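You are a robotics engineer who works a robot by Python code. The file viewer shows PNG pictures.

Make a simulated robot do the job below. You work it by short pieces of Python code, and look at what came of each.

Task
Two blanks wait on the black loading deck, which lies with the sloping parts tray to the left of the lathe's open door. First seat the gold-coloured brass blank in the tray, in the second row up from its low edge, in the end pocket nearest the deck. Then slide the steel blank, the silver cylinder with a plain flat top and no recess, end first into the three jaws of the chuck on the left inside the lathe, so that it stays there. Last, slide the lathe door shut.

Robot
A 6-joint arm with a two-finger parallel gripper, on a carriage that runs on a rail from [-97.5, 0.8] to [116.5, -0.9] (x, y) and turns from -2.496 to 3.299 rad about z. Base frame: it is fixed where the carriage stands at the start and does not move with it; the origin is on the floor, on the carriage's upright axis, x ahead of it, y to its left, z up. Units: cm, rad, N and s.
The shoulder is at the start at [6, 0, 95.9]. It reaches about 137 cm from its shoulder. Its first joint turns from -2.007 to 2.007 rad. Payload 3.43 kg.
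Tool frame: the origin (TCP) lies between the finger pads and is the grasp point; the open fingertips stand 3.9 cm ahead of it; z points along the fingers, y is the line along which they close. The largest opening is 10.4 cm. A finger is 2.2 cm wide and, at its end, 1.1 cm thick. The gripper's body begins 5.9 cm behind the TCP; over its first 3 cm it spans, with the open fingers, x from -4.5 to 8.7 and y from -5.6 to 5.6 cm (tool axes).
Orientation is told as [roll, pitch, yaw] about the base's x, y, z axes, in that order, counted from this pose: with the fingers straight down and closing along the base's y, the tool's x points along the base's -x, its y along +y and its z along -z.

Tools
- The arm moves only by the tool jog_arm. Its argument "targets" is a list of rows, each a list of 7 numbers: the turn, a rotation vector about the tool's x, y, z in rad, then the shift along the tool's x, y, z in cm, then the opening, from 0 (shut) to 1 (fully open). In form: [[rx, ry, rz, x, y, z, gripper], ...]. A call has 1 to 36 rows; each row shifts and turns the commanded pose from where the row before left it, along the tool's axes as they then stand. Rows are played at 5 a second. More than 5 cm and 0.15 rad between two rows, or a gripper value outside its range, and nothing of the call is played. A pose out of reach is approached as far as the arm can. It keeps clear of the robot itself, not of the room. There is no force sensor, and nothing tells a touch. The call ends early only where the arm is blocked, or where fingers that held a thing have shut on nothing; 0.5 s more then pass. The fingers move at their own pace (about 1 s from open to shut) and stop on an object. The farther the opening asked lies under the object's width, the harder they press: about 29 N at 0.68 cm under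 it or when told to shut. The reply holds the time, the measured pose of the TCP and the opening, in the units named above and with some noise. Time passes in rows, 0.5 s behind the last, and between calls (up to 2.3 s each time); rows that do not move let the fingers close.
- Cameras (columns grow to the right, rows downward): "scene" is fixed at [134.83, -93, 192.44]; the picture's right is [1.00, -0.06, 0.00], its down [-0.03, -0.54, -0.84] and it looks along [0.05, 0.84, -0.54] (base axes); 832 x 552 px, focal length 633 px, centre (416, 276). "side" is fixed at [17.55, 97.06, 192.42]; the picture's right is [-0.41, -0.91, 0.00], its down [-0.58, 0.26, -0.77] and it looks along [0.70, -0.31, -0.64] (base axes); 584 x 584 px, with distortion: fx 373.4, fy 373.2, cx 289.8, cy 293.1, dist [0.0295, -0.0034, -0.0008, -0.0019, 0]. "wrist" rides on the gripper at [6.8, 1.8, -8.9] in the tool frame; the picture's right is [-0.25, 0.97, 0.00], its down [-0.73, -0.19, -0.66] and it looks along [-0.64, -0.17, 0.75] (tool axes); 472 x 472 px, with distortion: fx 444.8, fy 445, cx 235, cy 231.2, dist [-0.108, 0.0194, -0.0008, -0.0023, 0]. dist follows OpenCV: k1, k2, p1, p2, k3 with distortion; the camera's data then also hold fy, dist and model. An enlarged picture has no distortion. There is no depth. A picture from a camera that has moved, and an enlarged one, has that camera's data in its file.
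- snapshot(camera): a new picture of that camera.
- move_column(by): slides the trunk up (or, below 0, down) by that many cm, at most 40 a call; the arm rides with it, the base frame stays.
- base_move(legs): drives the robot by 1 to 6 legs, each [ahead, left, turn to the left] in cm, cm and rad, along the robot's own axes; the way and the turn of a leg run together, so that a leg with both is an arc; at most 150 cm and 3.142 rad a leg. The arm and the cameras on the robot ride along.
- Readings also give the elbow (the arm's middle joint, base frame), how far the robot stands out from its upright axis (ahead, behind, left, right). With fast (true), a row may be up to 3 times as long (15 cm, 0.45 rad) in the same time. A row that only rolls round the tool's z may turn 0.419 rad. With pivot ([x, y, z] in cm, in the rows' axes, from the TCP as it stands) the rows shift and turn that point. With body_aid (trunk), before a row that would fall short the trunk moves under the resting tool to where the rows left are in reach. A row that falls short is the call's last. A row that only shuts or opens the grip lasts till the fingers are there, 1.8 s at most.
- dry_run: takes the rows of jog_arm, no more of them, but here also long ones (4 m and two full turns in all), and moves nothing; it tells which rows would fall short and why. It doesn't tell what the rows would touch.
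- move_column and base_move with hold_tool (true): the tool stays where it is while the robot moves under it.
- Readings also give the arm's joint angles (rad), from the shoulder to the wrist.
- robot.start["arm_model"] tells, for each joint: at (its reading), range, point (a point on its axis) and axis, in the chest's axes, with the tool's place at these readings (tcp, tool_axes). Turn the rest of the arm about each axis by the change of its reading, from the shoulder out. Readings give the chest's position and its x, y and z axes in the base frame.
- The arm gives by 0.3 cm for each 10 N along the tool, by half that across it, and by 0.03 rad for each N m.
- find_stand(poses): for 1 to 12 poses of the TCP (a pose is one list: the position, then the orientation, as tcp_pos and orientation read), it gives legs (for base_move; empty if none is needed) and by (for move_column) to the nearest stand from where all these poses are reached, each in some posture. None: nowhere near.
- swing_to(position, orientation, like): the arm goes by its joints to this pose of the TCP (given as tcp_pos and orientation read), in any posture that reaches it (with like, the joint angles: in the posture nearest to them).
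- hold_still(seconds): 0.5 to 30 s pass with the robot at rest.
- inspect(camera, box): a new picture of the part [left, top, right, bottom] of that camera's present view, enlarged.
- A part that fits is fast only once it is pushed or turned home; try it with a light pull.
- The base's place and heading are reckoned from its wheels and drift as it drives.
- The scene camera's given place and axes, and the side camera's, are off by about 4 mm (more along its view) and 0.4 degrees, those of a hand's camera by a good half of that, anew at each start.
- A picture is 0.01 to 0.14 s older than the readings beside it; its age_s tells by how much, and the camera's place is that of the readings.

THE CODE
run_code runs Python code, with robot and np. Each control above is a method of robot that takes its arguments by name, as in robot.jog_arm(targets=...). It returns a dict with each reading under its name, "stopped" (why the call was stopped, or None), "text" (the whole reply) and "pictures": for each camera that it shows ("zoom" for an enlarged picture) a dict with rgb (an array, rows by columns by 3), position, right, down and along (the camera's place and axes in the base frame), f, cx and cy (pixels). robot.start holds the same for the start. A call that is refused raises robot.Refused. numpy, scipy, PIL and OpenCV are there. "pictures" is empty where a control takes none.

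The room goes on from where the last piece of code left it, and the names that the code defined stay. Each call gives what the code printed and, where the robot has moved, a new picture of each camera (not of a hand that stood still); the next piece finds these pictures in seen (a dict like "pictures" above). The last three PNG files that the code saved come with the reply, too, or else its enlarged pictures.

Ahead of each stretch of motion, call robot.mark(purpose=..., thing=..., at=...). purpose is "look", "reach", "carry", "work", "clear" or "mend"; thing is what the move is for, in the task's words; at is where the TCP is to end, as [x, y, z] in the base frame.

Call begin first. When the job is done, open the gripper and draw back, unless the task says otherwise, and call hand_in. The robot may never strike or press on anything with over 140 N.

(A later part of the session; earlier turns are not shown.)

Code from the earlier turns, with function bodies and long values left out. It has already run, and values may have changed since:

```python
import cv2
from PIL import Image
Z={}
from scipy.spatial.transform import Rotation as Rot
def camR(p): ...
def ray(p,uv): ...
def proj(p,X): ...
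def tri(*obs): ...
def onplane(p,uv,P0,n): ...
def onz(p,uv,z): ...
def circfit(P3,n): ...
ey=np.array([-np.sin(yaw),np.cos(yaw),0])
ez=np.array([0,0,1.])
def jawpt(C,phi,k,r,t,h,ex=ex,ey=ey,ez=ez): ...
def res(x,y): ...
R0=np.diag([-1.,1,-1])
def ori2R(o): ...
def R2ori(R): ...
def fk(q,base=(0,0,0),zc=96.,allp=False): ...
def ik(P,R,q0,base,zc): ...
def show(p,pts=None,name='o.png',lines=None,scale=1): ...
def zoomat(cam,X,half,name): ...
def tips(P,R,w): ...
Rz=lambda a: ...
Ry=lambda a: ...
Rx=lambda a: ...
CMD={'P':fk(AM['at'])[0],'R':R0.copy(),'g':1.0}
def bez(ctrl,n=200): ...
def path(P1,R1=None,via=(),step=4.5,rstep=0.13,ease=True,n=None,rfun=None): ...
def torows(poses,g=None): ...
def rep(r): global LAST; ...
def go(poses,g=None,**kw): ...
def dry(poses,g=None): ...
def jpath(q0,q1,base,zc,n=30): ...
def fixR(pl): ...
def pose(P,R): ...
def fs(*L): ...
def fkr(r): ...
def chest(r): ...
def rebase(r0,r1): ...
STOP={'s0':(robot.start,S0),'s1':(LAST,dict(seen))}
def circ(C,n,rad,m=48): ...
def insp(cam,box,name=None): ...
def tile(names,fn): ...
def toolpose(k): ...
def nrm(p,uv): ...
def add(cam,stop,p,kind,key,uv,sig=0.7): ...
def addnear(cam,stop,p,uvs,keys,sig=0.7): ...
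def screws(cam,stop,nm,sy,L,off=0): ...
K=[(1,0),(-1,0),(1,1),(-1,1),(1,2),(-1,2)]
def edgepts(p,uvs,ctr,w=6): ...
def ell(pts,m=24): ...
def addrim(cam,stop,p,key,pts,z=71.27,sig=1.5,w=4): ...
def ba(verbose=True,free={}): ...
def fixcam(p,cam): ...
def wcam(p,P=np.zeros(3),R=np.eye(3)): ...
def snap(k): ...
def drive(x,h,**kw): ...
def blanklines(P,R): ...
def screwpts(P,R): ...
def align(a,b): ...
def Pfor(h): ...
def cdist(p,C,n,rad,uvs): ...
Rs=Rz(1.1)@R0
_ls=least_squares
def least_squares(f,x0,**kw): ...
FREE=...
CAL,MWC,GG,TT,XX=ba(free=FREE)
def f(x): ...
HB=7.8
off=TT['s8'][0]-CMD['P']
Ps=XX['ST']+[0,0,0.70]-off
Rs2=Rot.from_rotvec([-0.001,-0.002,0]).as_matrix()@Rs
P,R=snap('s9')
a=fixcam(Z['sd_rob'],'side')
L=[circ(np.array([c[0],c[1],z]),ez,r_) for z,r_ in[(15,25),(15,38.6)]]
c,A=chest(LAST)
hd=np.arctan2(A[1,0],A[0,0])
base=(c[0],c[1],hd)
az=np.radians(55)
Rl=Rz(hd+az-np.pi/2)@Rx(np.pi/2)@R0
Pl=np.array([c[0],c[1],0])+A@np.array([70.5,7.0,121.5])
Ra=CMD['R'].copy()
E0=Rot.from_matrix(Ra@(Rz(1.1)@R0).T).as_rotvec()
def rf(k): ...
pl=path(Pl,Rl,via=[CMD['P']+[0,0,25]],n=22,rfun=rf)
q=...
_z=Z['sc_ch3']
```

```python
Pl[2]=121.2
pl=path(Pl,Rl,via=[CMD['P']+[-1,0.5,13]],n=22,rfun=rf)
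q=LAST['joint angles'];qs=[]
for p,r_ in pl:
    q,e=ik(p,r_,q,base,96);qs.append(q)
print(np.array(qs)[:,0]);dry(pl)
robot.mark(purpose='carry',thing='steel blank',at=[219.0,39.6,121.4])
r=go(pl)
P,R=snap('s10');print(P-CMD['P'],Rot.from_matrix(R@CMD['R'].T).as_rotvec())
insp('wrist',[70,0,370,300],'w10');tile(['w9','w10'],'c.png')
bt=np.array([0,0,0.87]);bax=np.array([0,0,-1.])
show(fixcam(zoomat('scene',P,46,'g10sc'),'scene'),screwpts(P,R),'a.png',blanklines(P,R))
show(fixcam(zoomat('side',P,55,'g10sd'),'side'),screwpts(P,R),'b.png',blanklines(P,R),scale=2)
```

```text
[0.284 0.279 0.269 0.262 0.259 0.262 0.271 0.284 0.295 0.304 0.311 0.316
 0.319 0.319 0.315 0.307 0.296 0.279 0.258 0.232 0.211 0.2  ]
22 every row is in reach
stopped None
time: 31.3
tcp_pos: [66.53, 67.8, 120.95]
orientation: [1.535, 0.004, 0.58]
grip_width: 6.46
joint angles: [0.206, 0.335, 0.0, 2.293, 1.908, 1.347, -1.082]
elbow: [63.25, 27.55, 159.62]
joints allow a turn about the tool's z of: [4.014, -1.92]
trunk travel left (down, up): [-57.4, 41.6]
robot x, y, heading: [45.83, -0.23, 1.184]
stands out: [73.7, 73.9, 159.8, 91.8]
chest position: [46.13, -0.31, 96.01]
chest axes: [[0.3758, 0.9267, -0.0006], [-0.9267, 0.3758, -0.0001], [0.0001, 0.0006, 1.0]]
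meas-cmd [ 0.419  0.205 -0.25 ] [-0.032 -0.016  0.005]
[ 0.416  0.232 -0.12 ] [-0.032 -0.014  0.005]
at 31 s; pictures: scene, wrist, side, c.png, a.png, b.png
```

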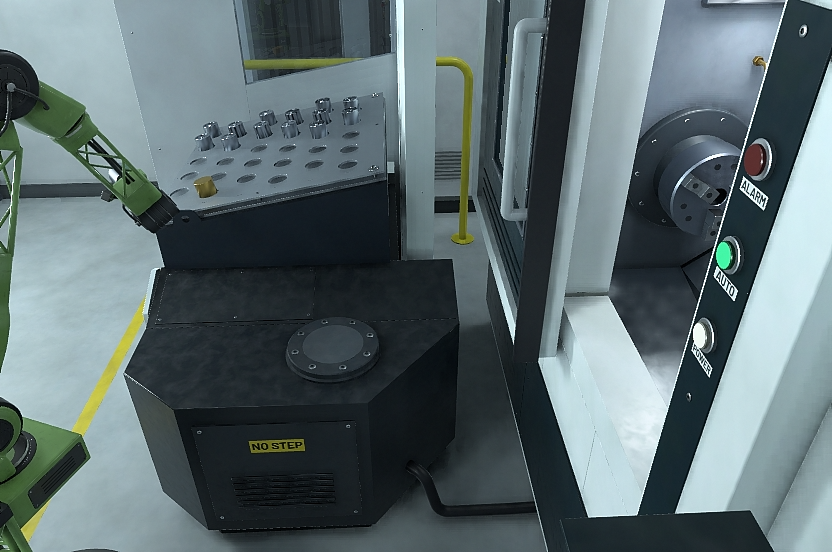

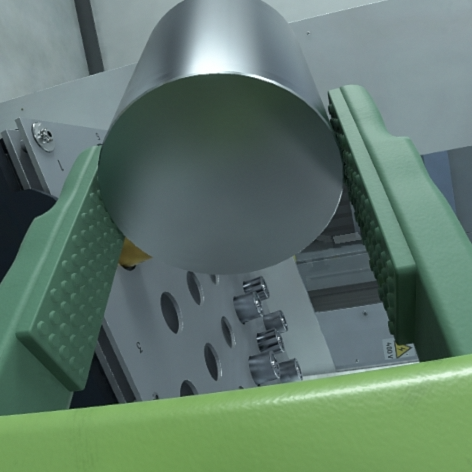

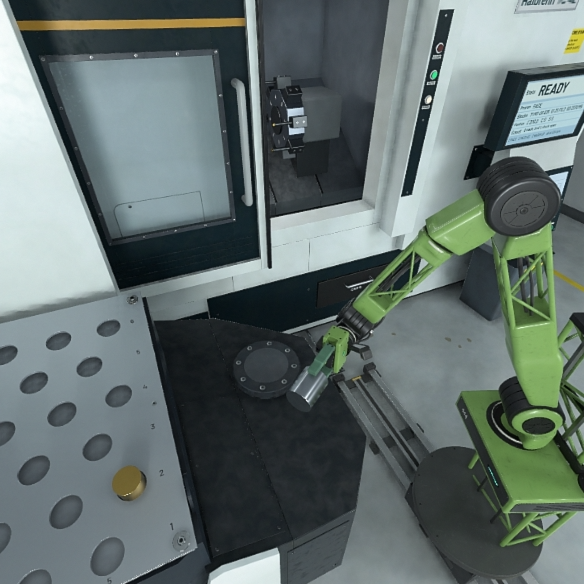

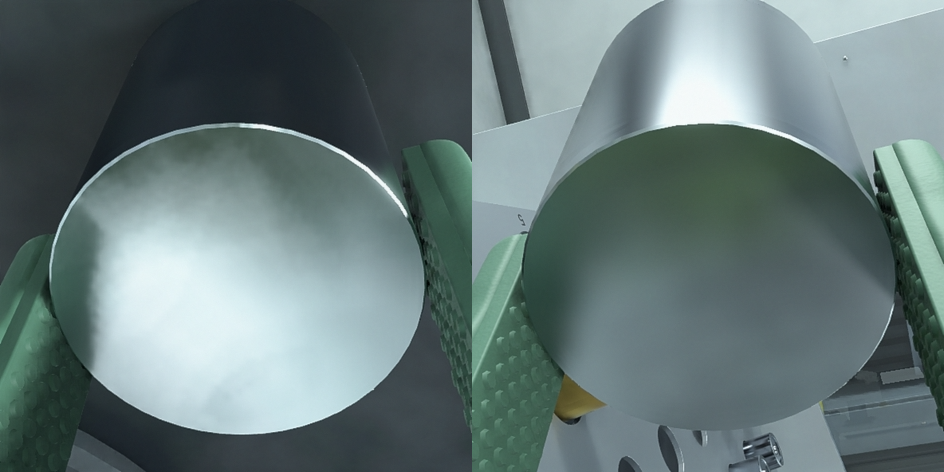

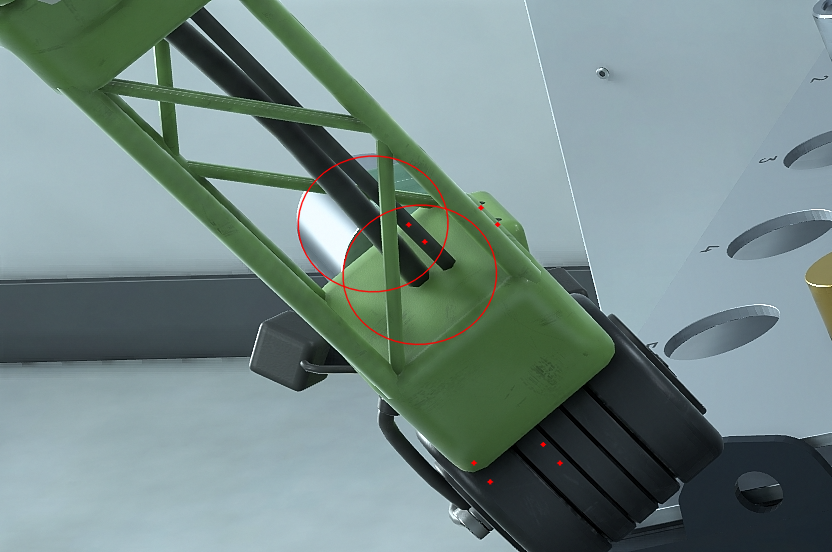

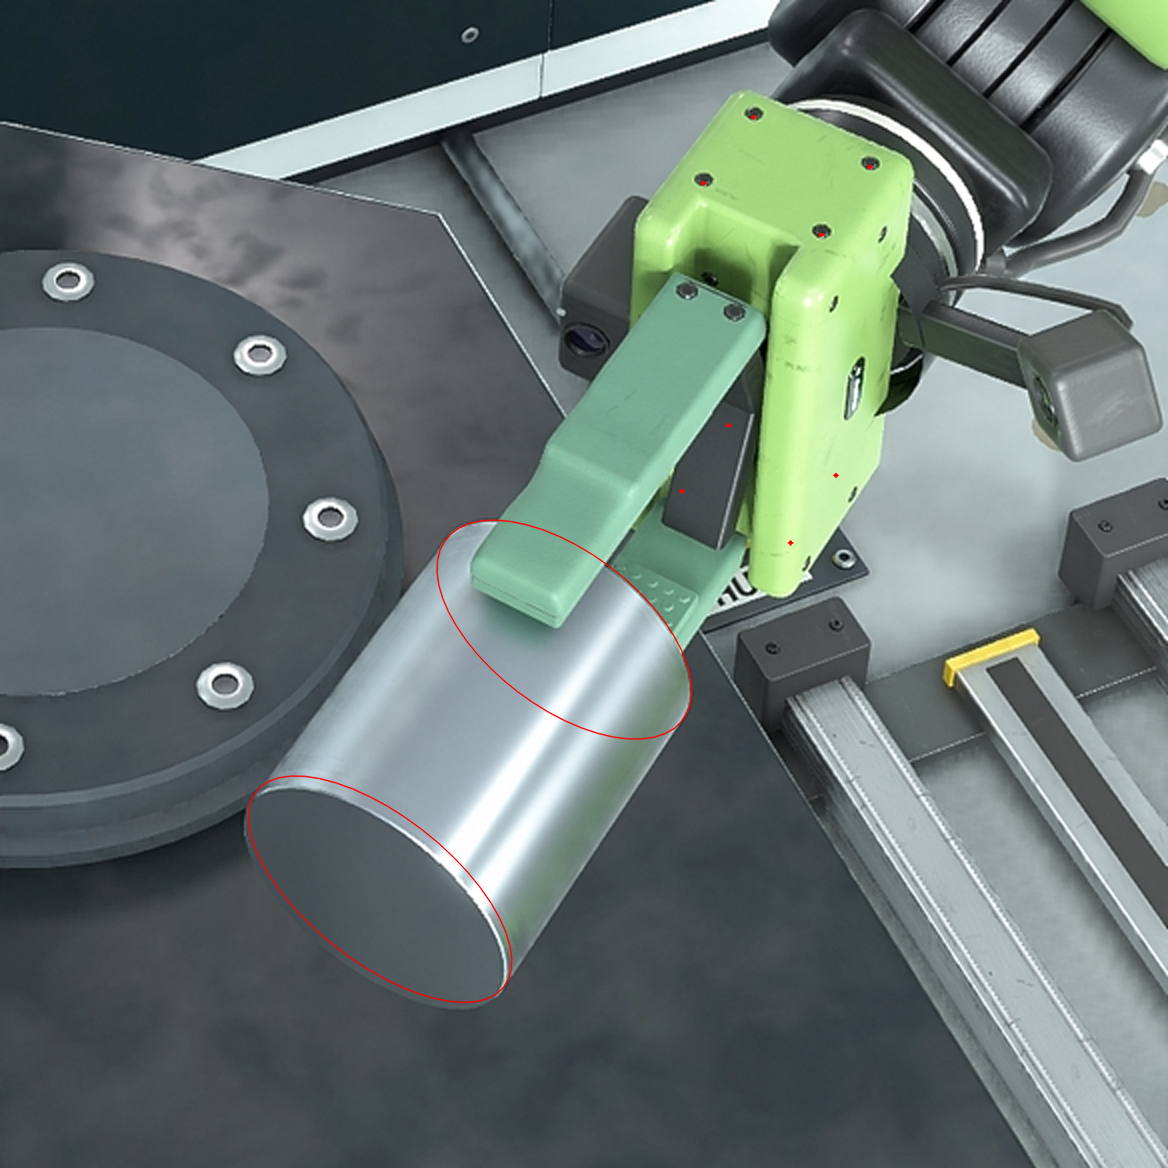

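```python
from scipy.ndimage import map_coordinates
def blankmodel(p,x):
    T=np.array(x[:3]);d=np.array([x[3],x[4],1.]);d/=np.linalg.norm(d);o=p['position']
    w=o-T;w-=d*(w@d);D=np.linalg.norm(w);u=w/D;v=np.cross(d,u);a0=np.arccos(3.25/D)
    C=[]
    t=np.linspace(a0+.15,2*np.pi-a0-.15,40)[:,None];C.append(T+3.21*(np.cos(t)*u+np.sin(t)*v))
    t=np.linspace(-a0+.1,a0-.1,20)[:,None];C.append(T+3.21*(np.cos(t)*u+np.sin(t)*v))
    C.append(T+(HB-.04)*d+3.25*(np.cos(t)*u+np.sin(t)*v))
    h=np.linspace(1.0,HB-.3,14)[:,None]
    for sg in(-1,1):C.append(T+h*d+3.25*(np.cos(a0)*u+sg*np.sin(a0)*v))
    return [proj(p,c) for c in C]
def edgefit(p,model,x0,ws=(8,4,2.5),prior=None,thr=5,name=None):
    g=cv2.GaussianBlur(np.sqrt(p['rgb'].astype(np.float32)*255),(0,0),0.7);x=np.array(x0,float)
    for w in ws:
        Cs=model(x);U=np.vstack(Cs);Tn=np.vstack([np.gradient(c,axis=0) for c in Cs]);N=np.c_[Tn[:,1],-Tn[:,0]];N/=np.linalg.norm(N,axis=1)[:,None]
        ss=np.arange(-w-.5,w+.51,.125);E=np.zeros_like(U);ok=np.zeros(len(U),bool)
        for i in range(len(U)):
            q=U[i]+ss[:,None]*N[i]
            if q.min()<1 or q[:,0].max()>g.shape[1]-2 or q[:,1].max()>g.shape[0]-2: continue
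            v=np.stack([map_coordinates(g[...,c],[q[:,1]-.5,q[:,0]-.5],order=1) for c in range(3)],1)
            d=np.linalg.norm(v[8:]-v[:-8],axis=1);j=np.argmax(d)
            if d[j]>thr and 0<j<len(d)-1:E[i]=q[j+4];ok[i]=True
        f=lambda y:np.r_[((np.vstack(model(y))-E)*N).sum(1)[ok],[] if prior is None else (y-x0)/prior]
        r=_ls(f,x,loss='cauchy',f_scale=0.6,x_scale='jac');x=r.x
    if name:
        im=cv2.resize(np.ascontiguousarray(p['rgb']),None,fx=2,fy=2,interpolation=cv2.INTER_CUBIC)
        for u in np.vstack(model(x)): cv2.circle(im,(int((u[0]*2-.5)*16),int((u[1]*2-.5)*16)),20,(255,0,0),-1,cv2.LINE_AA,4)
        Image.fromarray(im).save(name)
    return x,int(ok.sum()),float(np.median(np.abs(r.fun)))
def fitblank(nm,x0,name=None):
    p=wcam(Z[nm]);x,n,e=edgefit(p,lambda x:blankmodel(p,x),x0,name=name,thr=3);print(nm,x.round(4).tolist(),n,round(e,2),'end',x[:3]+HB*np.array([x[3],x[4],1]));return x
xb=fitblank('w9',[0,0,.87,0,0],'a.png');xb=fitblank('w10',xb,'b.png')
```

```text
w9 [0.0853, -0.0104, 0.7755, -0.011, 0.0017] 99 0.38 end [-0.001  0.003  8.576]
w10 [0.0405, -0.0154, 0.8832, 0.003, -0.0101] 95 0.28 end [ 0.064 -0.094  8.683]
at 31 s; pictures: a.png, b.png
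```

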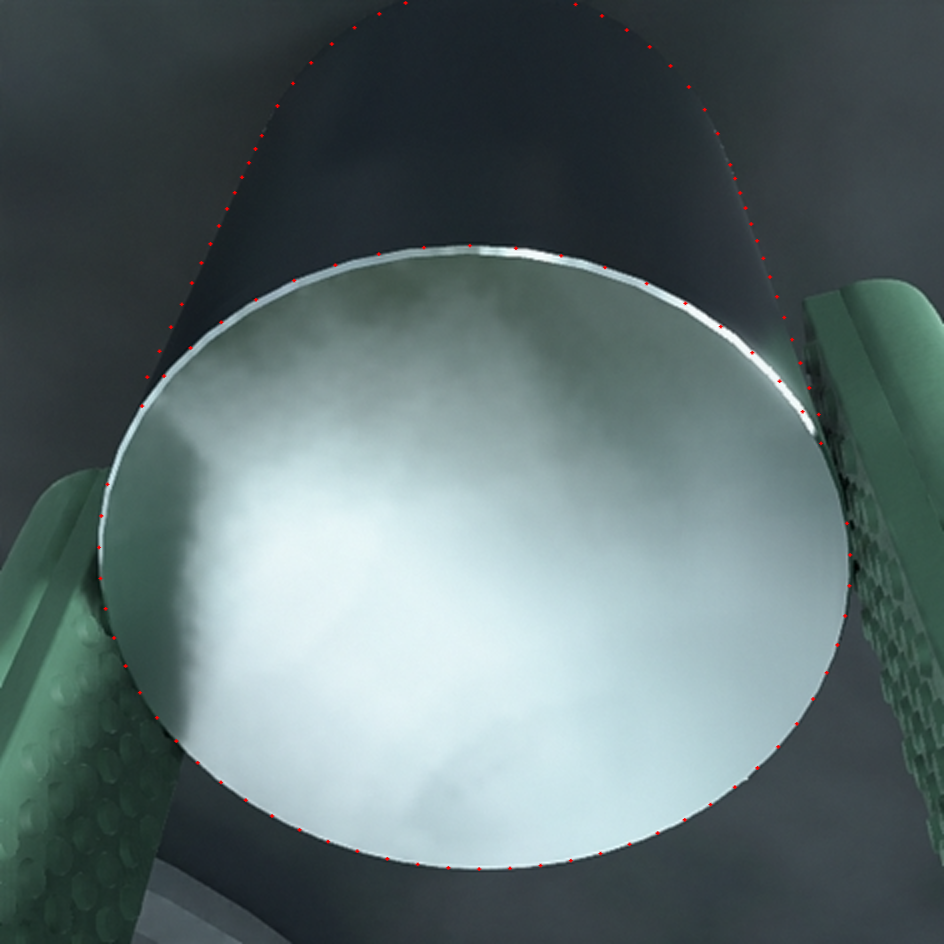

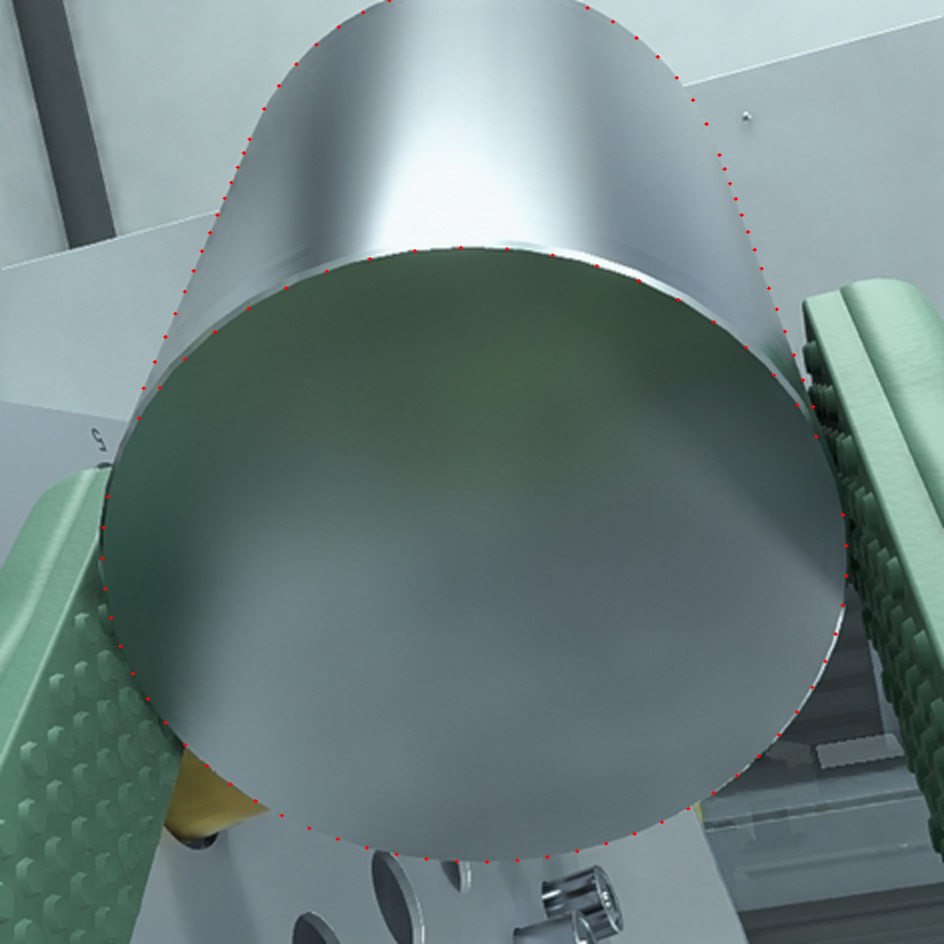

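```python
def drive2(stops,**kw):
    r0=LAST;c,A=chest(r0);h0=np.arctan2(A[1,0],A[0,0]);x0=c[0];legs=[]
    for x,h in stops:
        v=Rz(h0).T@np.array([x-x0,-0.0079*(x-x0),0]);legs.append([float(v[0]),float(v[1]),float(h-h0)]);x0,h0=x,h
    r=robot.base_move(legs=legs,**kw)
    if not kw.get('hold_tool'): rebase(r0,r)
    rep(r);return r
r=drive2([(80,0.15),(114,0.04)])
P,R=snap('s11');print(P-CMD['P'],Rot.from_matrix(R@CMD['R'].T).as_rotvec())
insp('wrist',[70,0,370,300],'w11');xb=fitblank('w11',xb)
insp('wrist',[90,180,380,470],'w11t');show(Z['w11t'],None,'a.png',scale=2)
zoomat('scene',P,70,'g11sc');zoomat('side',P,40,'g11sd');tile(['g11sc','g11sd'],'b.png')
```

```text
stopped None
time: 36.4
tcp_pos: [178.85, 9.13, 120.91]
orientation: [1.568, 0.01, -0.564]
grip_width: 6.46
joint angles: [0.206, 0.344, 0.0, 2.3, 1.929, 1.379, -1.1]
elbow: [141.73, -4.95, 159.29]
trunk travel left (down, up): [-57.4, 41.6]
robot x, y, heading: [108.3, -0.68, 0.051]
stands out: [73.6, 229.2, 38.6, 24.7]
chest position: [108.52, -0.89, 95.97]
chest axes: [[0.9989, 0.0478, -0.0007], [-0.0478, 0.9989, -0.0001], [0.0007, 0.0002, 1.0]]
cut short: leg 1
meas-cmd [ 0.309 -0.341 -0.25 ] [ 0.003  0.01  -0.001]
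[ 0.34  -0.337 -0.099] [ 0.002  0.009 -0.   ]
w11 [0.0341, -0.0164, 0.8981, 0.0034, -0.0098] 93 0.25 end [ 0.06  -0.093  8.698]
at 36 s; pictures: scene, wrist, side, a.png, b.png
```

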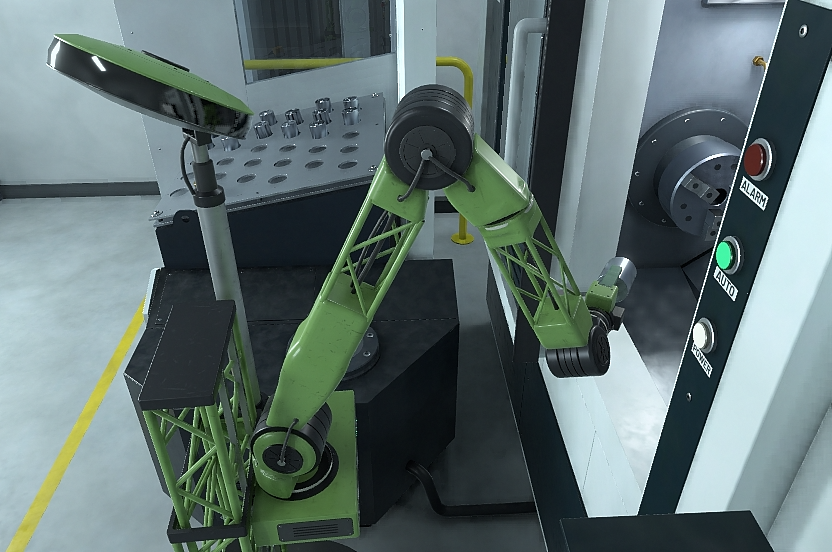

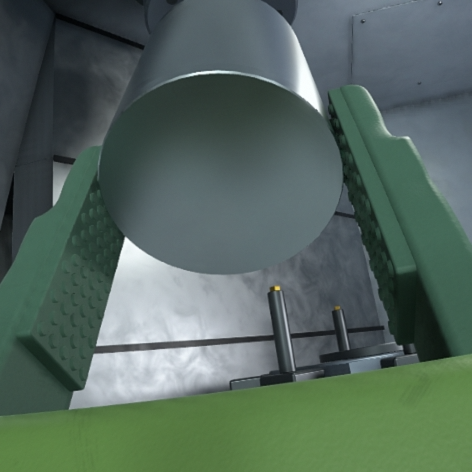

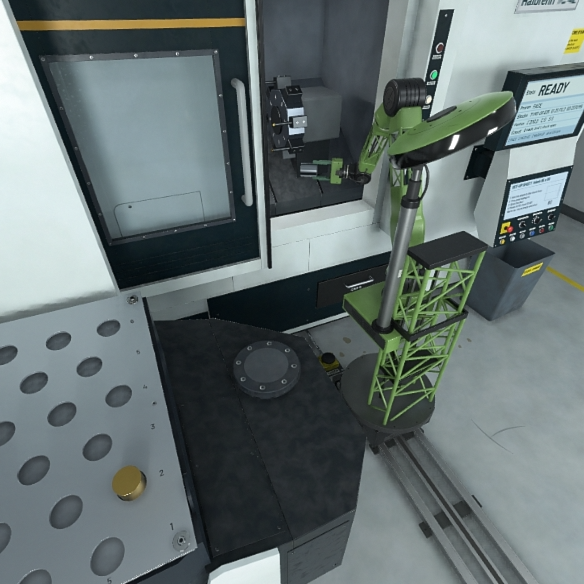

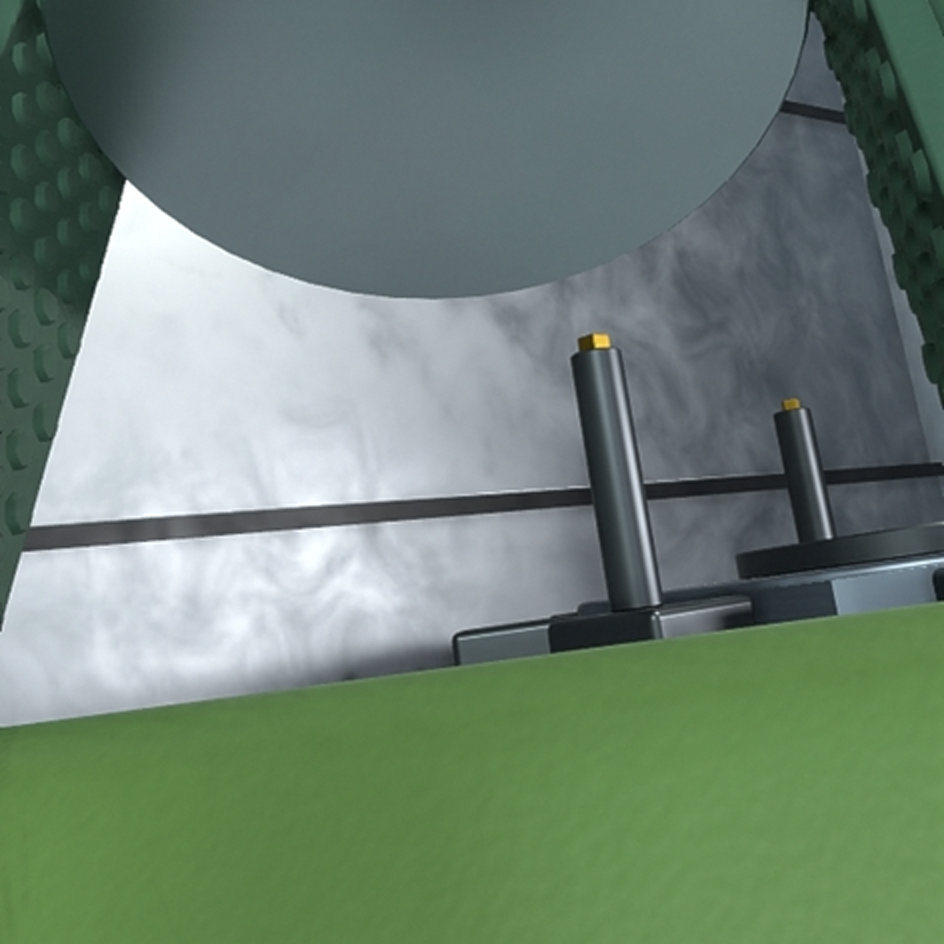

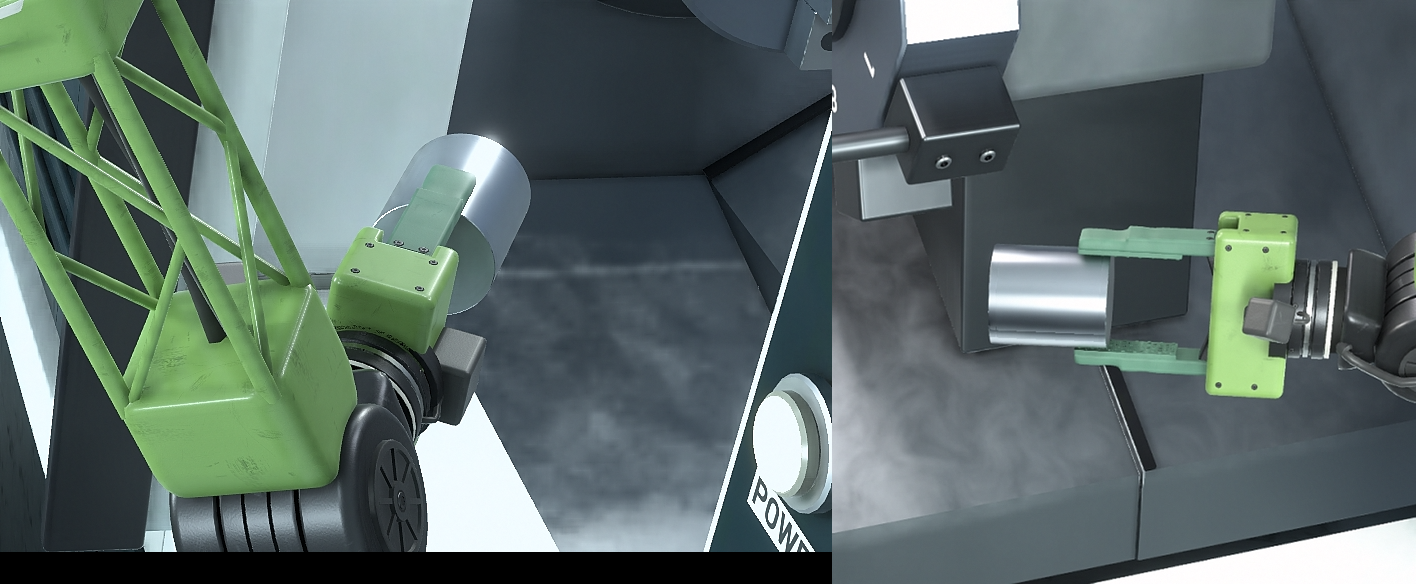

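```python
a=wcam(Z['w11t'],P,R);b=fixcam(Z['sd_turret'],'side')
for uv in [(126,289),(119,404)]: print(tri((a,(297.5,170.5)),(b,uv)))
X=tri((a,(297.5,170.5)),(b,(119,404)))[0];print('other tip',onplane(b,(126,289),X,ey))
screws('scene','s11','g11sc',1,zip(K,[(355.5,270.5),(420,288.5),(369.5,245),(433.5,263)]))
FREE['s11']=[.5,.5,.1,.003,.003,.004]
print(proj(fixcam(Z['g11sc'],'scene'),screwpts(P,R)))
print(proj(fixcam(Z['g11sd'],'side'),screwpts(P,R))+[832,0])
c,A=chest(LAST);hd=np.arctan2(A[1,0],A[0,0]);base=(c[0],c[1],hd)
yaw=-0.0078;ex=Rz(yaw)[:,0];ey=Rz(yaw)[:,1]
Rc=Rz(yaw)@Rx(np.pi/2)@R0
CH=np.array([219.1,48.5,121.5])
def chucklines(C,s=1,ex=ex,ey=ey,ez=ez):
    L=[circ(C,ey,11.1*s),circ(C,ey,2.42*s)]
    for k in range(3):
        J=lambda r,t,h:jawpt(C,0,k,r*s,t*s,h*s,ex,ey,ez)
        L.append(np.array([J(3.32,-1.58,4.06),J(3.32,1.58,4.06),J(6.93,1.58,4.06),J(6.93,-1.58,4.06),J(3.32,-1.58,4.06)]))
        L.append(np.array([J(6.93,-1.58,2.44),J(6.93,1.58,2.44),J(11.25,1.58,2.44),J(11.25,-1.58,2.44),J(6.93,-1.58,2.44)]))
    return L
for i,(Pk,azk) in enumerate([((190,30.5,121.5),90),((194,33,121.5),90)]):
    Rk=Rz(np.radians(azk-90))@Rc
    show(wcam(STOP['s11'][1]['wrist'],np.array(Pk),Rk),None,'p%d.png'%i,chucklines(CH))
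    print(ik(np.array(Pk),Rk,LAST['joint angles'],base,96))
print(ik(CH-8.7*ey,Rc,LAST['joint angles'],base,96))
```

```text
(array([231.671,  13.543, 122.603]), [6.71, 6.71])
(array([227.137,  15.047, 116.644]), [0.05, 0.05])
other tip [223.682  15.075 131.576]
[[379.999 481.416]
 [393.613 453.823]
 [418.986 292.054]
 [432.711 265.932]
 [319.128 462.304]
 [333.489 435.259]
 [354.512 273.926]
 [369.076 248.35 ]]
[[1272.1    378.347]
 [1236.894  376.358]
 [1285.931  217.358]
 [1249.352  215.533]
 [1270.262  395.51 ]
 [1234.625  393.472]
 [1284.197  233.131]
 [1247.155  231.259]]
(array([-0.08 ,  0.567,  0.   ,  1.817,  1.669,  1.478, -0.818]), 0.0)
(array([-0.104,  0.615,  0.   ,  1.712,  1.681,  1.455, -0.762]), 0.0)
(array([-0.132,  0.998,  0.   ,  0.846,  1.622,  1.39 , -0.278]), 0.0)
at 36 s; pictures: p0.png, p1.png
```

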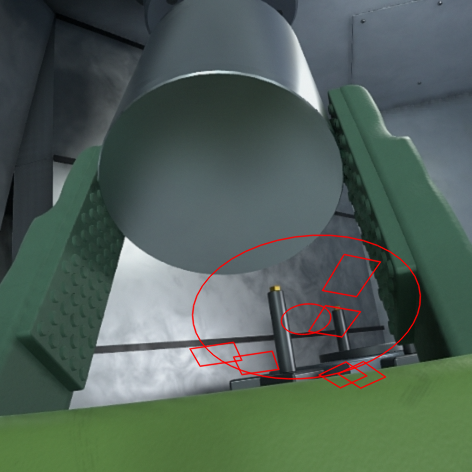

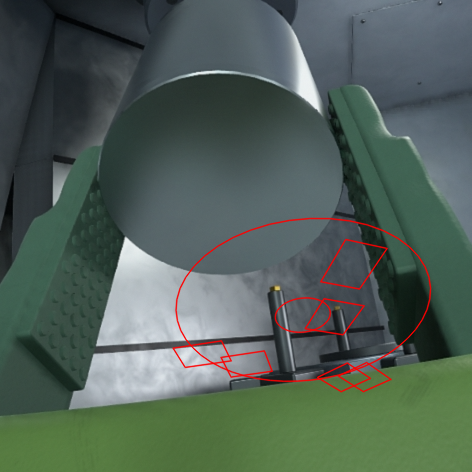

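```python
T1=np.array([227.14,15.05,116.64]);T2=np.array([223.68,15.07,131.58])
pl=path(np.array([193,32,121.8]),Rz(np.radians(-1.5))@Rc,via=[np.array([184,27,121.6])],step=3.5,rstep=0.08);dry(pl)
r=go(pl)
P,R=snap('s12');print(P-CMD['P'],Rot.from_matrix(R@CMD['R'].T).as_rotvec())
insp('wrist',[70,0,370,300],'w12');xb=fitblank('w12',xb)
insp('wrist',[160,190,410,440],'w12t');show(Z['w12t'],None,'a.png',scale=2)
show(wcam(Z['w12t'],P,R),None,'b.png',chucklines(CH),scale=2)
def drum(r,rad=4.4,hw=4.8):
    c=r['chest position'];ax=np.array(r['chest axes']);P_,R_,pts=fk(r['joint angles'],(c[0],c[1],np.arctan2(ax[0][1],ax[0][0])),c[2],True)
    a=np.cross(pts[5]-pts[4],R_[:,2]);a/=np.linalg.norm(a);return [circ(pts[5]+h*a,a,rad) for h in(-hw,0,hw)]
show(fixcam(zoomat('scene',P-14*R[:,2],70,'g12sc'),'scene'),screwpts(P,R),'c1.png',drum(r));show(fixcam(zoomat('side',P-12*R[:,2],40,'g12sd'),'side'),screwpts(P,R),'c2.png',drum(r))
ims=[np.array(Image.open(n)) for n in('c1.png','c2.png')];import os;os.remove('c1.png');os.remove('c2.png');tile(ims,'c.png')
```

```text
10 every row is in reach
stopped None
time: 39.7
tcp_pos: [193.21, 31.7, 121.58]
orientation: [1.572, 0.009, -0.035]
grip_width: 6.46
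joint angles: [-0.089, 0.595, 0.0, 1.749, 1.693, 1.45, -0.773]
elbow: [156.26, 5.46, 150.48]
joints allow a turn about the tool's z of: [3.665, -2.094]
trunk travel left (down, up): [-57.4, 41.6]
robot x, y, heading: [108.35, -0.69, 0.051]
stands out: [90.6, 229.3, 38.7, 24.7]
chest position: [108.45, -0.89, 96.02]
chest axes: [[0.9989, 0.0477, -0.0008], [-0.0477, 0.9989, -0.0003], [0.0008, 0.0003, 1.0]]
meas-cmd [ 0.21 -0.3  -0.22] [ 0.002  0.009 -0.001]
[ 0.111 -0.368 -0.17 ] [ 0.002  0.009 -0.001]
w12 [0.0396, -0.0162, 0.8942, 0.0029, -0.0103] 97 0.27 end [ 0.062 -0.097  8.694]
at 40 s; pictures: scene, wrist, side, a.png, b.png, c.png
```

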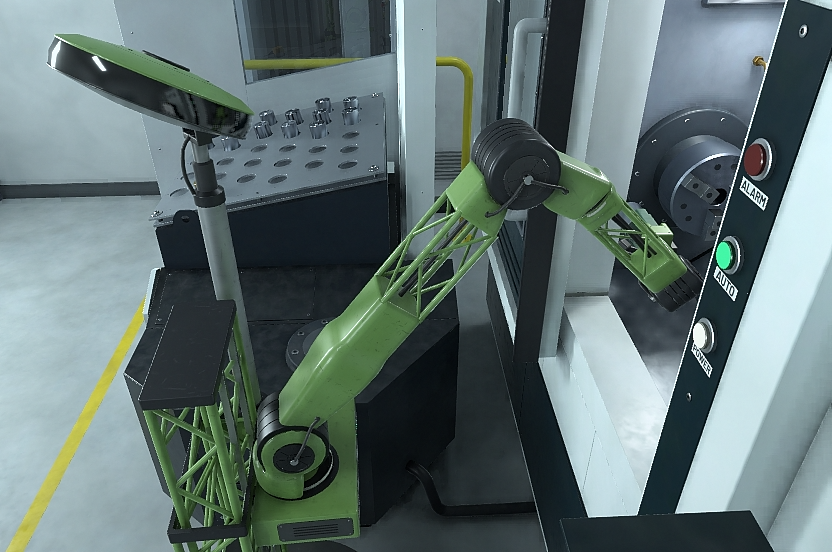

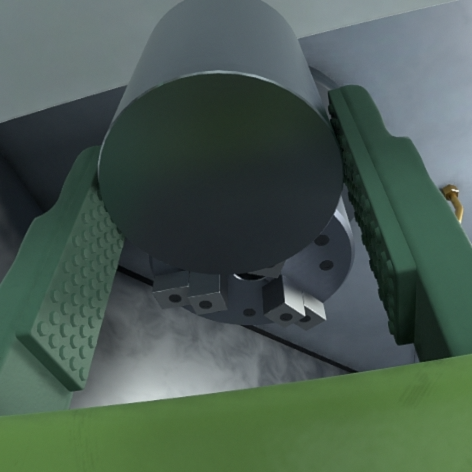

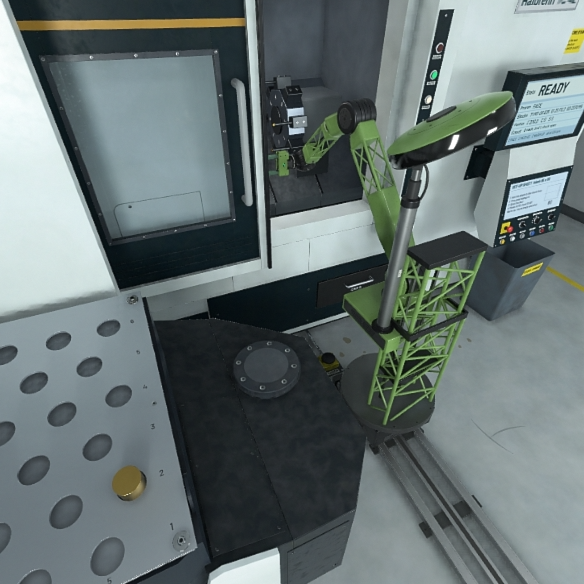

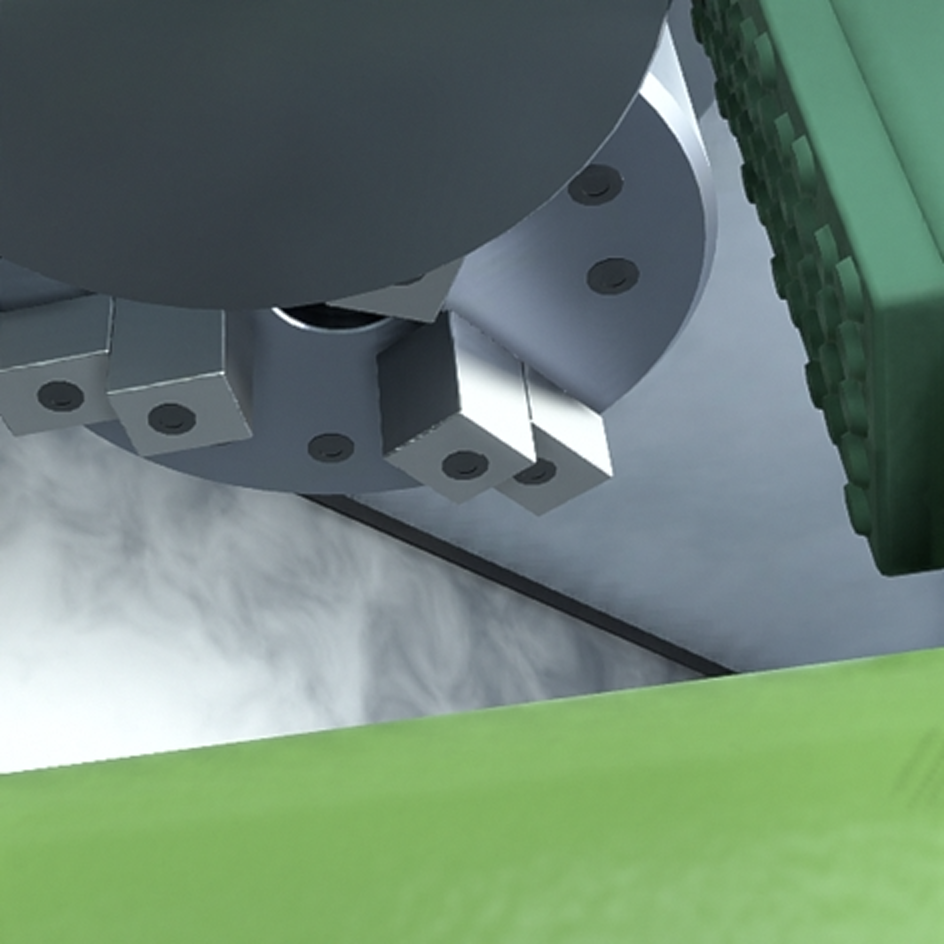

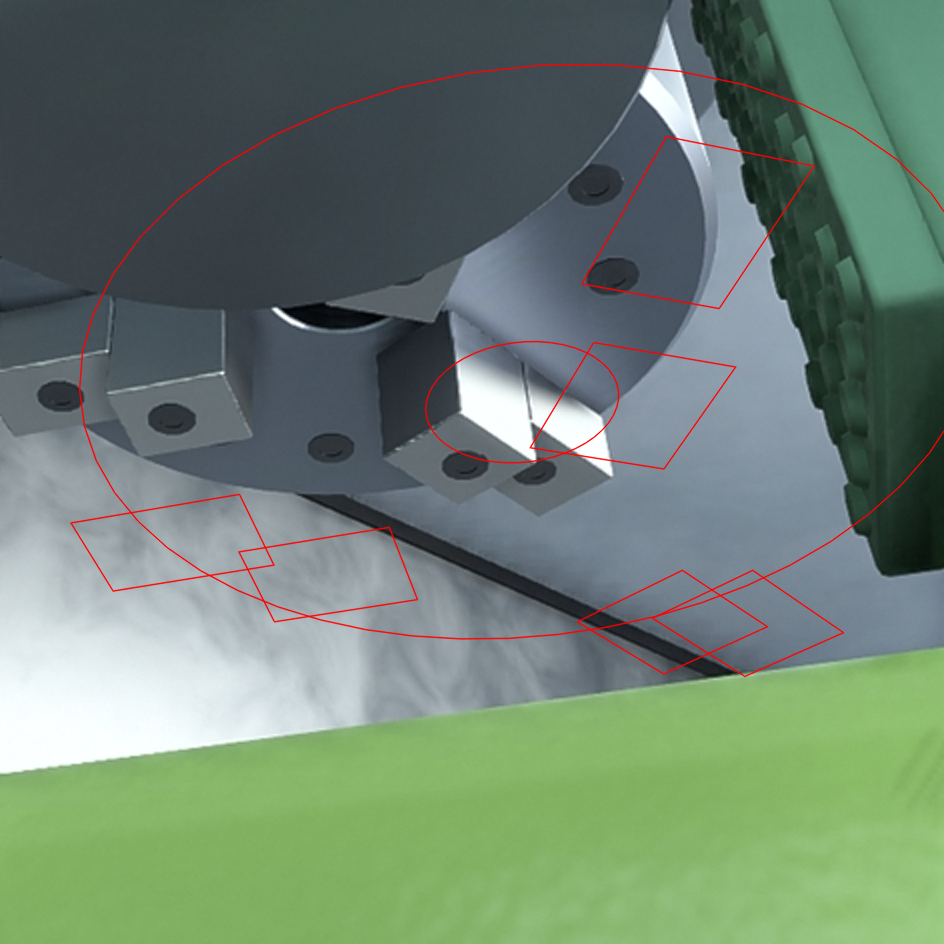

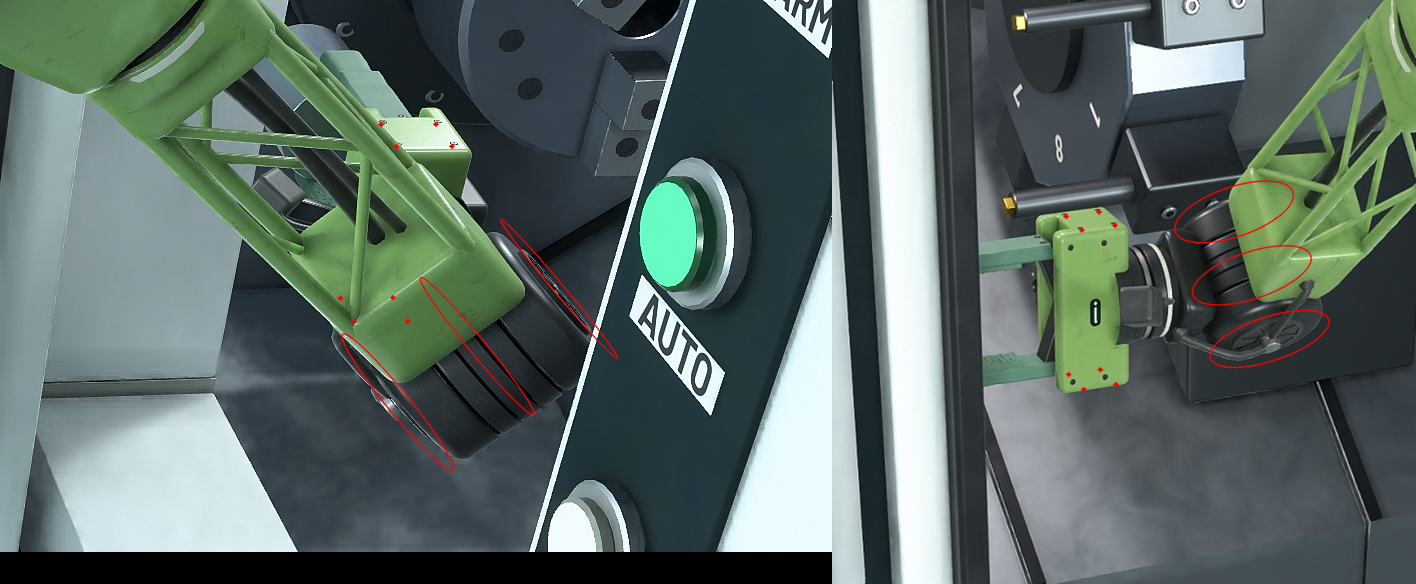

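```python
CO=[]  # (cam, stop, picture, feature, uv, sigma)
def addc(cam,stop,nm,L,div=1,sig=0.7):
    for ft,uv in L: CO.append((cam,stop,nm,ft,np.array(uv,float)/div,sig*(0.6 if ft[1] in('b1','b2','fb') else 1)))
addc('scene',None,'sc_ch3',[((0,'ri',-1,0),(404,285)),((0,'ri',1,0),(496,282)),((0,'ri',-1,'h'),(456,342)),((0,'r2',-1,'h'),(431,437)),((0,'r2',-1,'h2'),(409,416)),((0,'r3',-1,'h2'),(378,527)),((0,'r3',-1,0),(347,492)),((0,'r2',-1,0),(377,381)),
 ((2,'ri',-1,'h'),(491,165)),((2,'ri',1,'h'),(423,245)),((2,'r2',-1,'h'),(411,116)),((2,'r2',1,'h'),(342,195)),((2,'r3',-1,'h2'),(290,35)),((2,'r3',1,'h2'),(221,115)),((2,'r2',1,'h2'),(320,173)),((2,'r2',-1,'h2'),(388,94)),
 ((2,'b1',0,'h'),(411.5,179)),((2,'b2',0,'h2'),(305.5,106.5)),((0,'b2',0,'h2'),(439,470)),((1,'ri',1,0),(561,109)),((2,'fb',-1,0),(214.5,263)),((2,'fb',1,0),(250.5,356.5))],sig=1.0)
addc('scene',None,'sc_ch2',[((1,'fb',1,0),(486.5,94.5))],sig=1.0)
addc('wrist','s12','w12t',[((0,'ri',-1,'h'),(222,371)),((0,'ri',1,'h'),(252,437)),((0,'r2',-1,'h'),(107,391)),((0,'r2',1,'h'),(140,456)),((0,'b1',0,'h'),(171.5,418.5)),((0,'r2',-1,'h2'),(110,350)),((0,'r3',1,'h2'),(15,434)),((0,'b2',0,'h2'),(60.5,396.5)),
 ((1,'ri',1,'h'),(461,410)),((1,'ri',-1,'h'),(384,456)),((1,'r2',1,'h'),(536,461)),((1,'r2',-1,'h'),(461,503)),((1,'ri',1,0),(449,311)),((1,'ri',-1,0),(377,356)),((1,'r3',1,'h2'),(613,475)),((1,'r3',-1,'h2'),(539,515)),((1,'b1',0,'h'),(465,465)),((2,'ri',-1,'h'),(436,322)),
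 ((1,'fb',1,0),(595.5,185)),((1,'fb',-1,0),(613,276)),((0,'fb',1,0),(331,448))],div=2,sig=0.6)
screws('scene','s12','g12sc',1,[((-1,0),(454.5,144)),((-1,1),(438,122)),((1,1),(384,122))])
FREE['s12']=[.5,.5,.1,.003,.003,.004]
CAL,MWC,GG,TT,XX=ba(free=FREE)
NM=['phi','ri','hw','h','r2','r3','h2','b1','b2','fr','fd','bh']
def feat(ft,C,g,Rw):
    k,r_,t,h=ft;ex_,ey_,ez_=Rw.T
    if r_=='fb': return jawpt(C,g['phi']+np.pi/3+t*g['fd'],k,g['fr'],0,g['bh'],ex_,ey_,ez_)
    return jawpt(C,g['phi'],k,g[r_],t*g['hw'],(g[h] if h else 0)+(g['bh'] if r_[0]=='b' else 0),ex_,ey_,ez_)
def chuckfit(drift):
    stops=sorted({o[1] for o in CO if o[1]});TP={k:toolpose(k) for k in stops}
    x0=np.r_[224,57,117,0,3.5,1.7,4.3,7.3,12,2.6,5.6,9.6,9,.23,.03,np.zeros(6+6*len(stops))]
    ps=np.r_[[.15,.15,.08,.002,.002,.002],np.tile([.05]*3+[.001]*3,len(stops))];E=lambda v:Rot.from_rotvec(v).as_matrix()
    def un(x):
        T={k:(TP[k][0]+drift+x[15:18]+x[21+6*i:24+6*i],E(x[18:21]+x[24+6*i:27+6*i])@TP[k][1]) for i,k in enumerate(stops)}
        return x[:3],dict(zip(NM,x[3:15])),T
    def f(x):
        C,g,T=un(x);cams={}
        for o in CO:
            if o[2] not in cams: cams[o[2]]=fixcam(Z[o[2]],'scene') if o[0]=='scene' else wcam(Z[o[2]],*T[o[1]])
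        return np.r_[np.concatenate([(proj(cams[nm],feat(ft,C,g,Rz(yaw)))[0]-uv)/sg for cam,st,nm,ft,uv,sg in CO]),x[15:]/ps,(x[14]-.03)/.05]
    r=least_squares(f,x0,loss=0,f_scale=0,max_nfev=0,x_scale='jac');C,g,T=un(r.x)
    print('rms',np.sqrt(np.mean(r.fun**2)),'C',C,{k:round(float(v),3) for k,v in g.items()},'drift',r.x[15:18],r.x[18:21]*1000,r.x[21:])
    for i,o in enumerate(CO):
        if np.abs(r.fun[2*i:2*i+2]).max()>2.5:print(o[2],o[3],r.fun[2*i:2*i+2])
    return C,g,T
drift=(TT['s11'][0]-toolpose('s11')[0]+TT['s12'][0]-toolpose('s12')[0])/2;print(drift)
CH,CG,CT=chuckfit(drift)
for d in [8.7,8.7+5.5]:
    print(ik(CH-d*ey,Rc,LAST['joint angles'],base,96))
```

```text
rms 0.283175666223988
scene [0.021 0.314 0.032] [ 3.471  2.496 -4.895] sd [0.144 0.131 0.151] [0.756 1.092 1.116]
side [ 0.216 -0.093  0.027] [-0.56  -0.951  1.559] sd [0.162 0.154 0.164] [1.018 1.097 1.029]
wrist [-0.13   0.283  0.255] [ 0.772 -0.473 -0.874] sd [0.026 0.028 0.081] [1.325 1.421 1.383]
g [  1.502   5.588 -10.41   -7.968   0.598   6.58   -4.859   1.086   5.296
   3.899   3.249]
s0 [-0.009 -0.004 -0.01 ] [ 0.039  0.147 -0.054]
s1 [ 0.061 -0.016  0.003] [-1.75  -1.034  0.542]
s11 [0.057 0.153 0.012] [-0.211  0.268  0.262]
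s12 [0.172 0.118 0.01 ] [0.001 0.286 0.121]
s2 [-0.046 -0.011 -0.019] [ 0.143  0.069 -0.46 ]
s5 [0.125 0.056 0.02 ] [0.904 0.936 0.216]
s8 [0.011 0.056 0.022] [-0.093  0.017  1.279]
[0.114 0.135 0.011]
rms 0.9640848738786024 C [226.09   60.241 115.536] {'phi': -0.001, 'ri': 3.618, 'hw': 1.704, 'h': 4.502, 'r2': 7.493, 'r3': 12.174, 'h2': 2.711, 'b1': 5.825, 'b2': 9.82, 'fr': 9.227, 'fd': 0.245, 'bh': 0.039} drift [-0.018 -0.063 -0.034] [-0.432  0.774 -0.967] [-0.002 -0.007 -0.013 -0.     0.    -0.   ]
w12t (1, 'ri', 1, 0) [-0.038 -3.117]
(array([-0.223,  1.336,  0.   ,  0.168,  1.555,  1.266,  0.069]), 1.44)
(array([-0.175,  1.334,  0.   ,  0.168,  1.555,  1.335,  0.071]), 0.32)
at 40 s; pictures: none, as the robot has not moved
```

```python
robot.mark(purpose='carry',thing='steel blank',at=[float(v) for v in CH-8.7*ey])
r=drive2([(115.5,hd)])
P,R=snap('s13');print(P-CMD['P'],Rot.from_matrix(R@CMD['R'].T).as_rotvec())
c,A=chest(LAST);hd=np.arctan2(A[1,0],A[0,0]);base=(c[0],c[1],hd)
insp('wrist',[70,0,370,300],'w13');xb=fitblank('w13',xb)
drift=np.array([0.10,0.07,-0.02])
def want(gap,dz=-0.08,dx=0):
    d=np.array([xb[3],xb[4],1.]);d/=np.linalg.norm(d);Rt=align(Rc@d,ey)@Rc
    return CH-gap*ey+dz*ez+dx*ex-Rt@(xb[:3]+HB*d),Rt
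Pt,Rt=want(4.5+1.3)
dR=R@CMD['R'].T;Rcm=Rot.from_rotvec([-0.002,-0.009,0.001]).as_matrix()@Rt
Pcm=Pt-drift-np.array([0.11,-0.35,-0.17])
pl=path(Pcm,Rcm,via=[np.array([210,45,117.])],step=3.2);dry(pl+[(Pcm+6.2*ey,Rcm)])
q=LAST['joint angles']
for p,r_ in pl+[(Pcm+6.2*ey,Rcm)]:
    q,e=ik(p,r_,q,base,96);pts=fk(q,base,96,True)[2]
    seg=np.linspace(pts[4],pts[5],30);bars=np.array([T+[0,-k,0] for T in(T1,T2) for k in np.arange(-.5,12)])
    print(p,q,e,np.linalg.norm(seg[:,None]-bars[None],axis=2).min().round(1))
```

```text
stopped None
time: 41.0
tcp_pos: [200.24, 31.51, 121.53]
orientation: [1.572, 0.013, -0.036]
grip_width: 6.46
joint angles: [-0.089, 0.595, 0.0, 1.749, 1.693, 1.45, -0.771]
elbow: [163.54, 5.26, 150.71]
trunk travel left (down, up): [-57.4, 41.6]
robot x, y, heading: [115.0, -0.7, 0.048]
stands out: [90.6, 236.2, 38.7, 24.7]
chest position: [115.31, -0.9, 95.9]
chest axes: [[0.999, 0.0457, -0.0008], [-0.0457, 0.999, -0.0003], [0.0008, 0.0004, 1.0]]
meas-cmd [ 0.314 -0.311 -0.15 ] [ 0.002  0.013 -0.   ]
[ 0.201 -0.386 -0.063] [ 0.003  0.012 -0.   ]
w13 [0.0371, -0.0178, 0.9124, 0.0037, -0.01] 98 0.26 end [ 0.066 -0.095  8.712]
13 every row is in reach
[200.541  32.608 121.4  ] [-0.103  0.606  0.     1.735  1.7    1.439 -0.779] 0.0 26.0
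[201.827  34.141 120.848] [-0.12   0.628  0.     1.7    1.709  1.427 -0.769] 0.0 25.0
[203.895  36.326 120.046] [-0.141  0.664  0.     1.643  1.72   1.411 -0.75 ] 0.0 23.5
[206.136  38.347 119.282] [-0.159  0.702  0.     1.578  1.726  1.396 -0.726] 0.0 21.8
[208.55   40.177 118.566] [-0.174  0.742  0.     1.506  1.729  1.382 -0.696] 0.0 19.5
[211.13   41.79  117.905] [-0.185  0.785  0.     1.425  1.727  1.37  -0.66 ] 0.0 17.2
[213.86   43.16  117.308] [-0.192  0.831  0.     1.335  1.722  1.36  -0.616] 0.0 15.1
[216.72   44.27  116.781] [-0.196  0.879  0.     1.235  1.712  1.352 -0.565] 0.0 13.0
[219.683  45.112 116.33 ] [-0.197  0.931  0.     1.123  1.699  1.346 -0.506] 0.0 11.3
[222.719  45.688 115.955] [-0.195  0.988  0.     0.997  1.682  1.342 -0.436] 0.0 9.9
[224.77   45.93  115.747] [-0.193  1.031  0.     0.902  1.668  1.34  -0.382] 0.0 9.4
[225.8    46.009 115.655] [-0.191  1.054  0.     0.849  1.661  1.34  -0.352] 0.0 9.2
[225.849  52.209 115.655] [-0.247  1.093  0.     0.754  1.664  1.282 -0.3  ] 0.0 15.0
at 41 s; pictures: scene, wrist, side, 144_zoom.png
```

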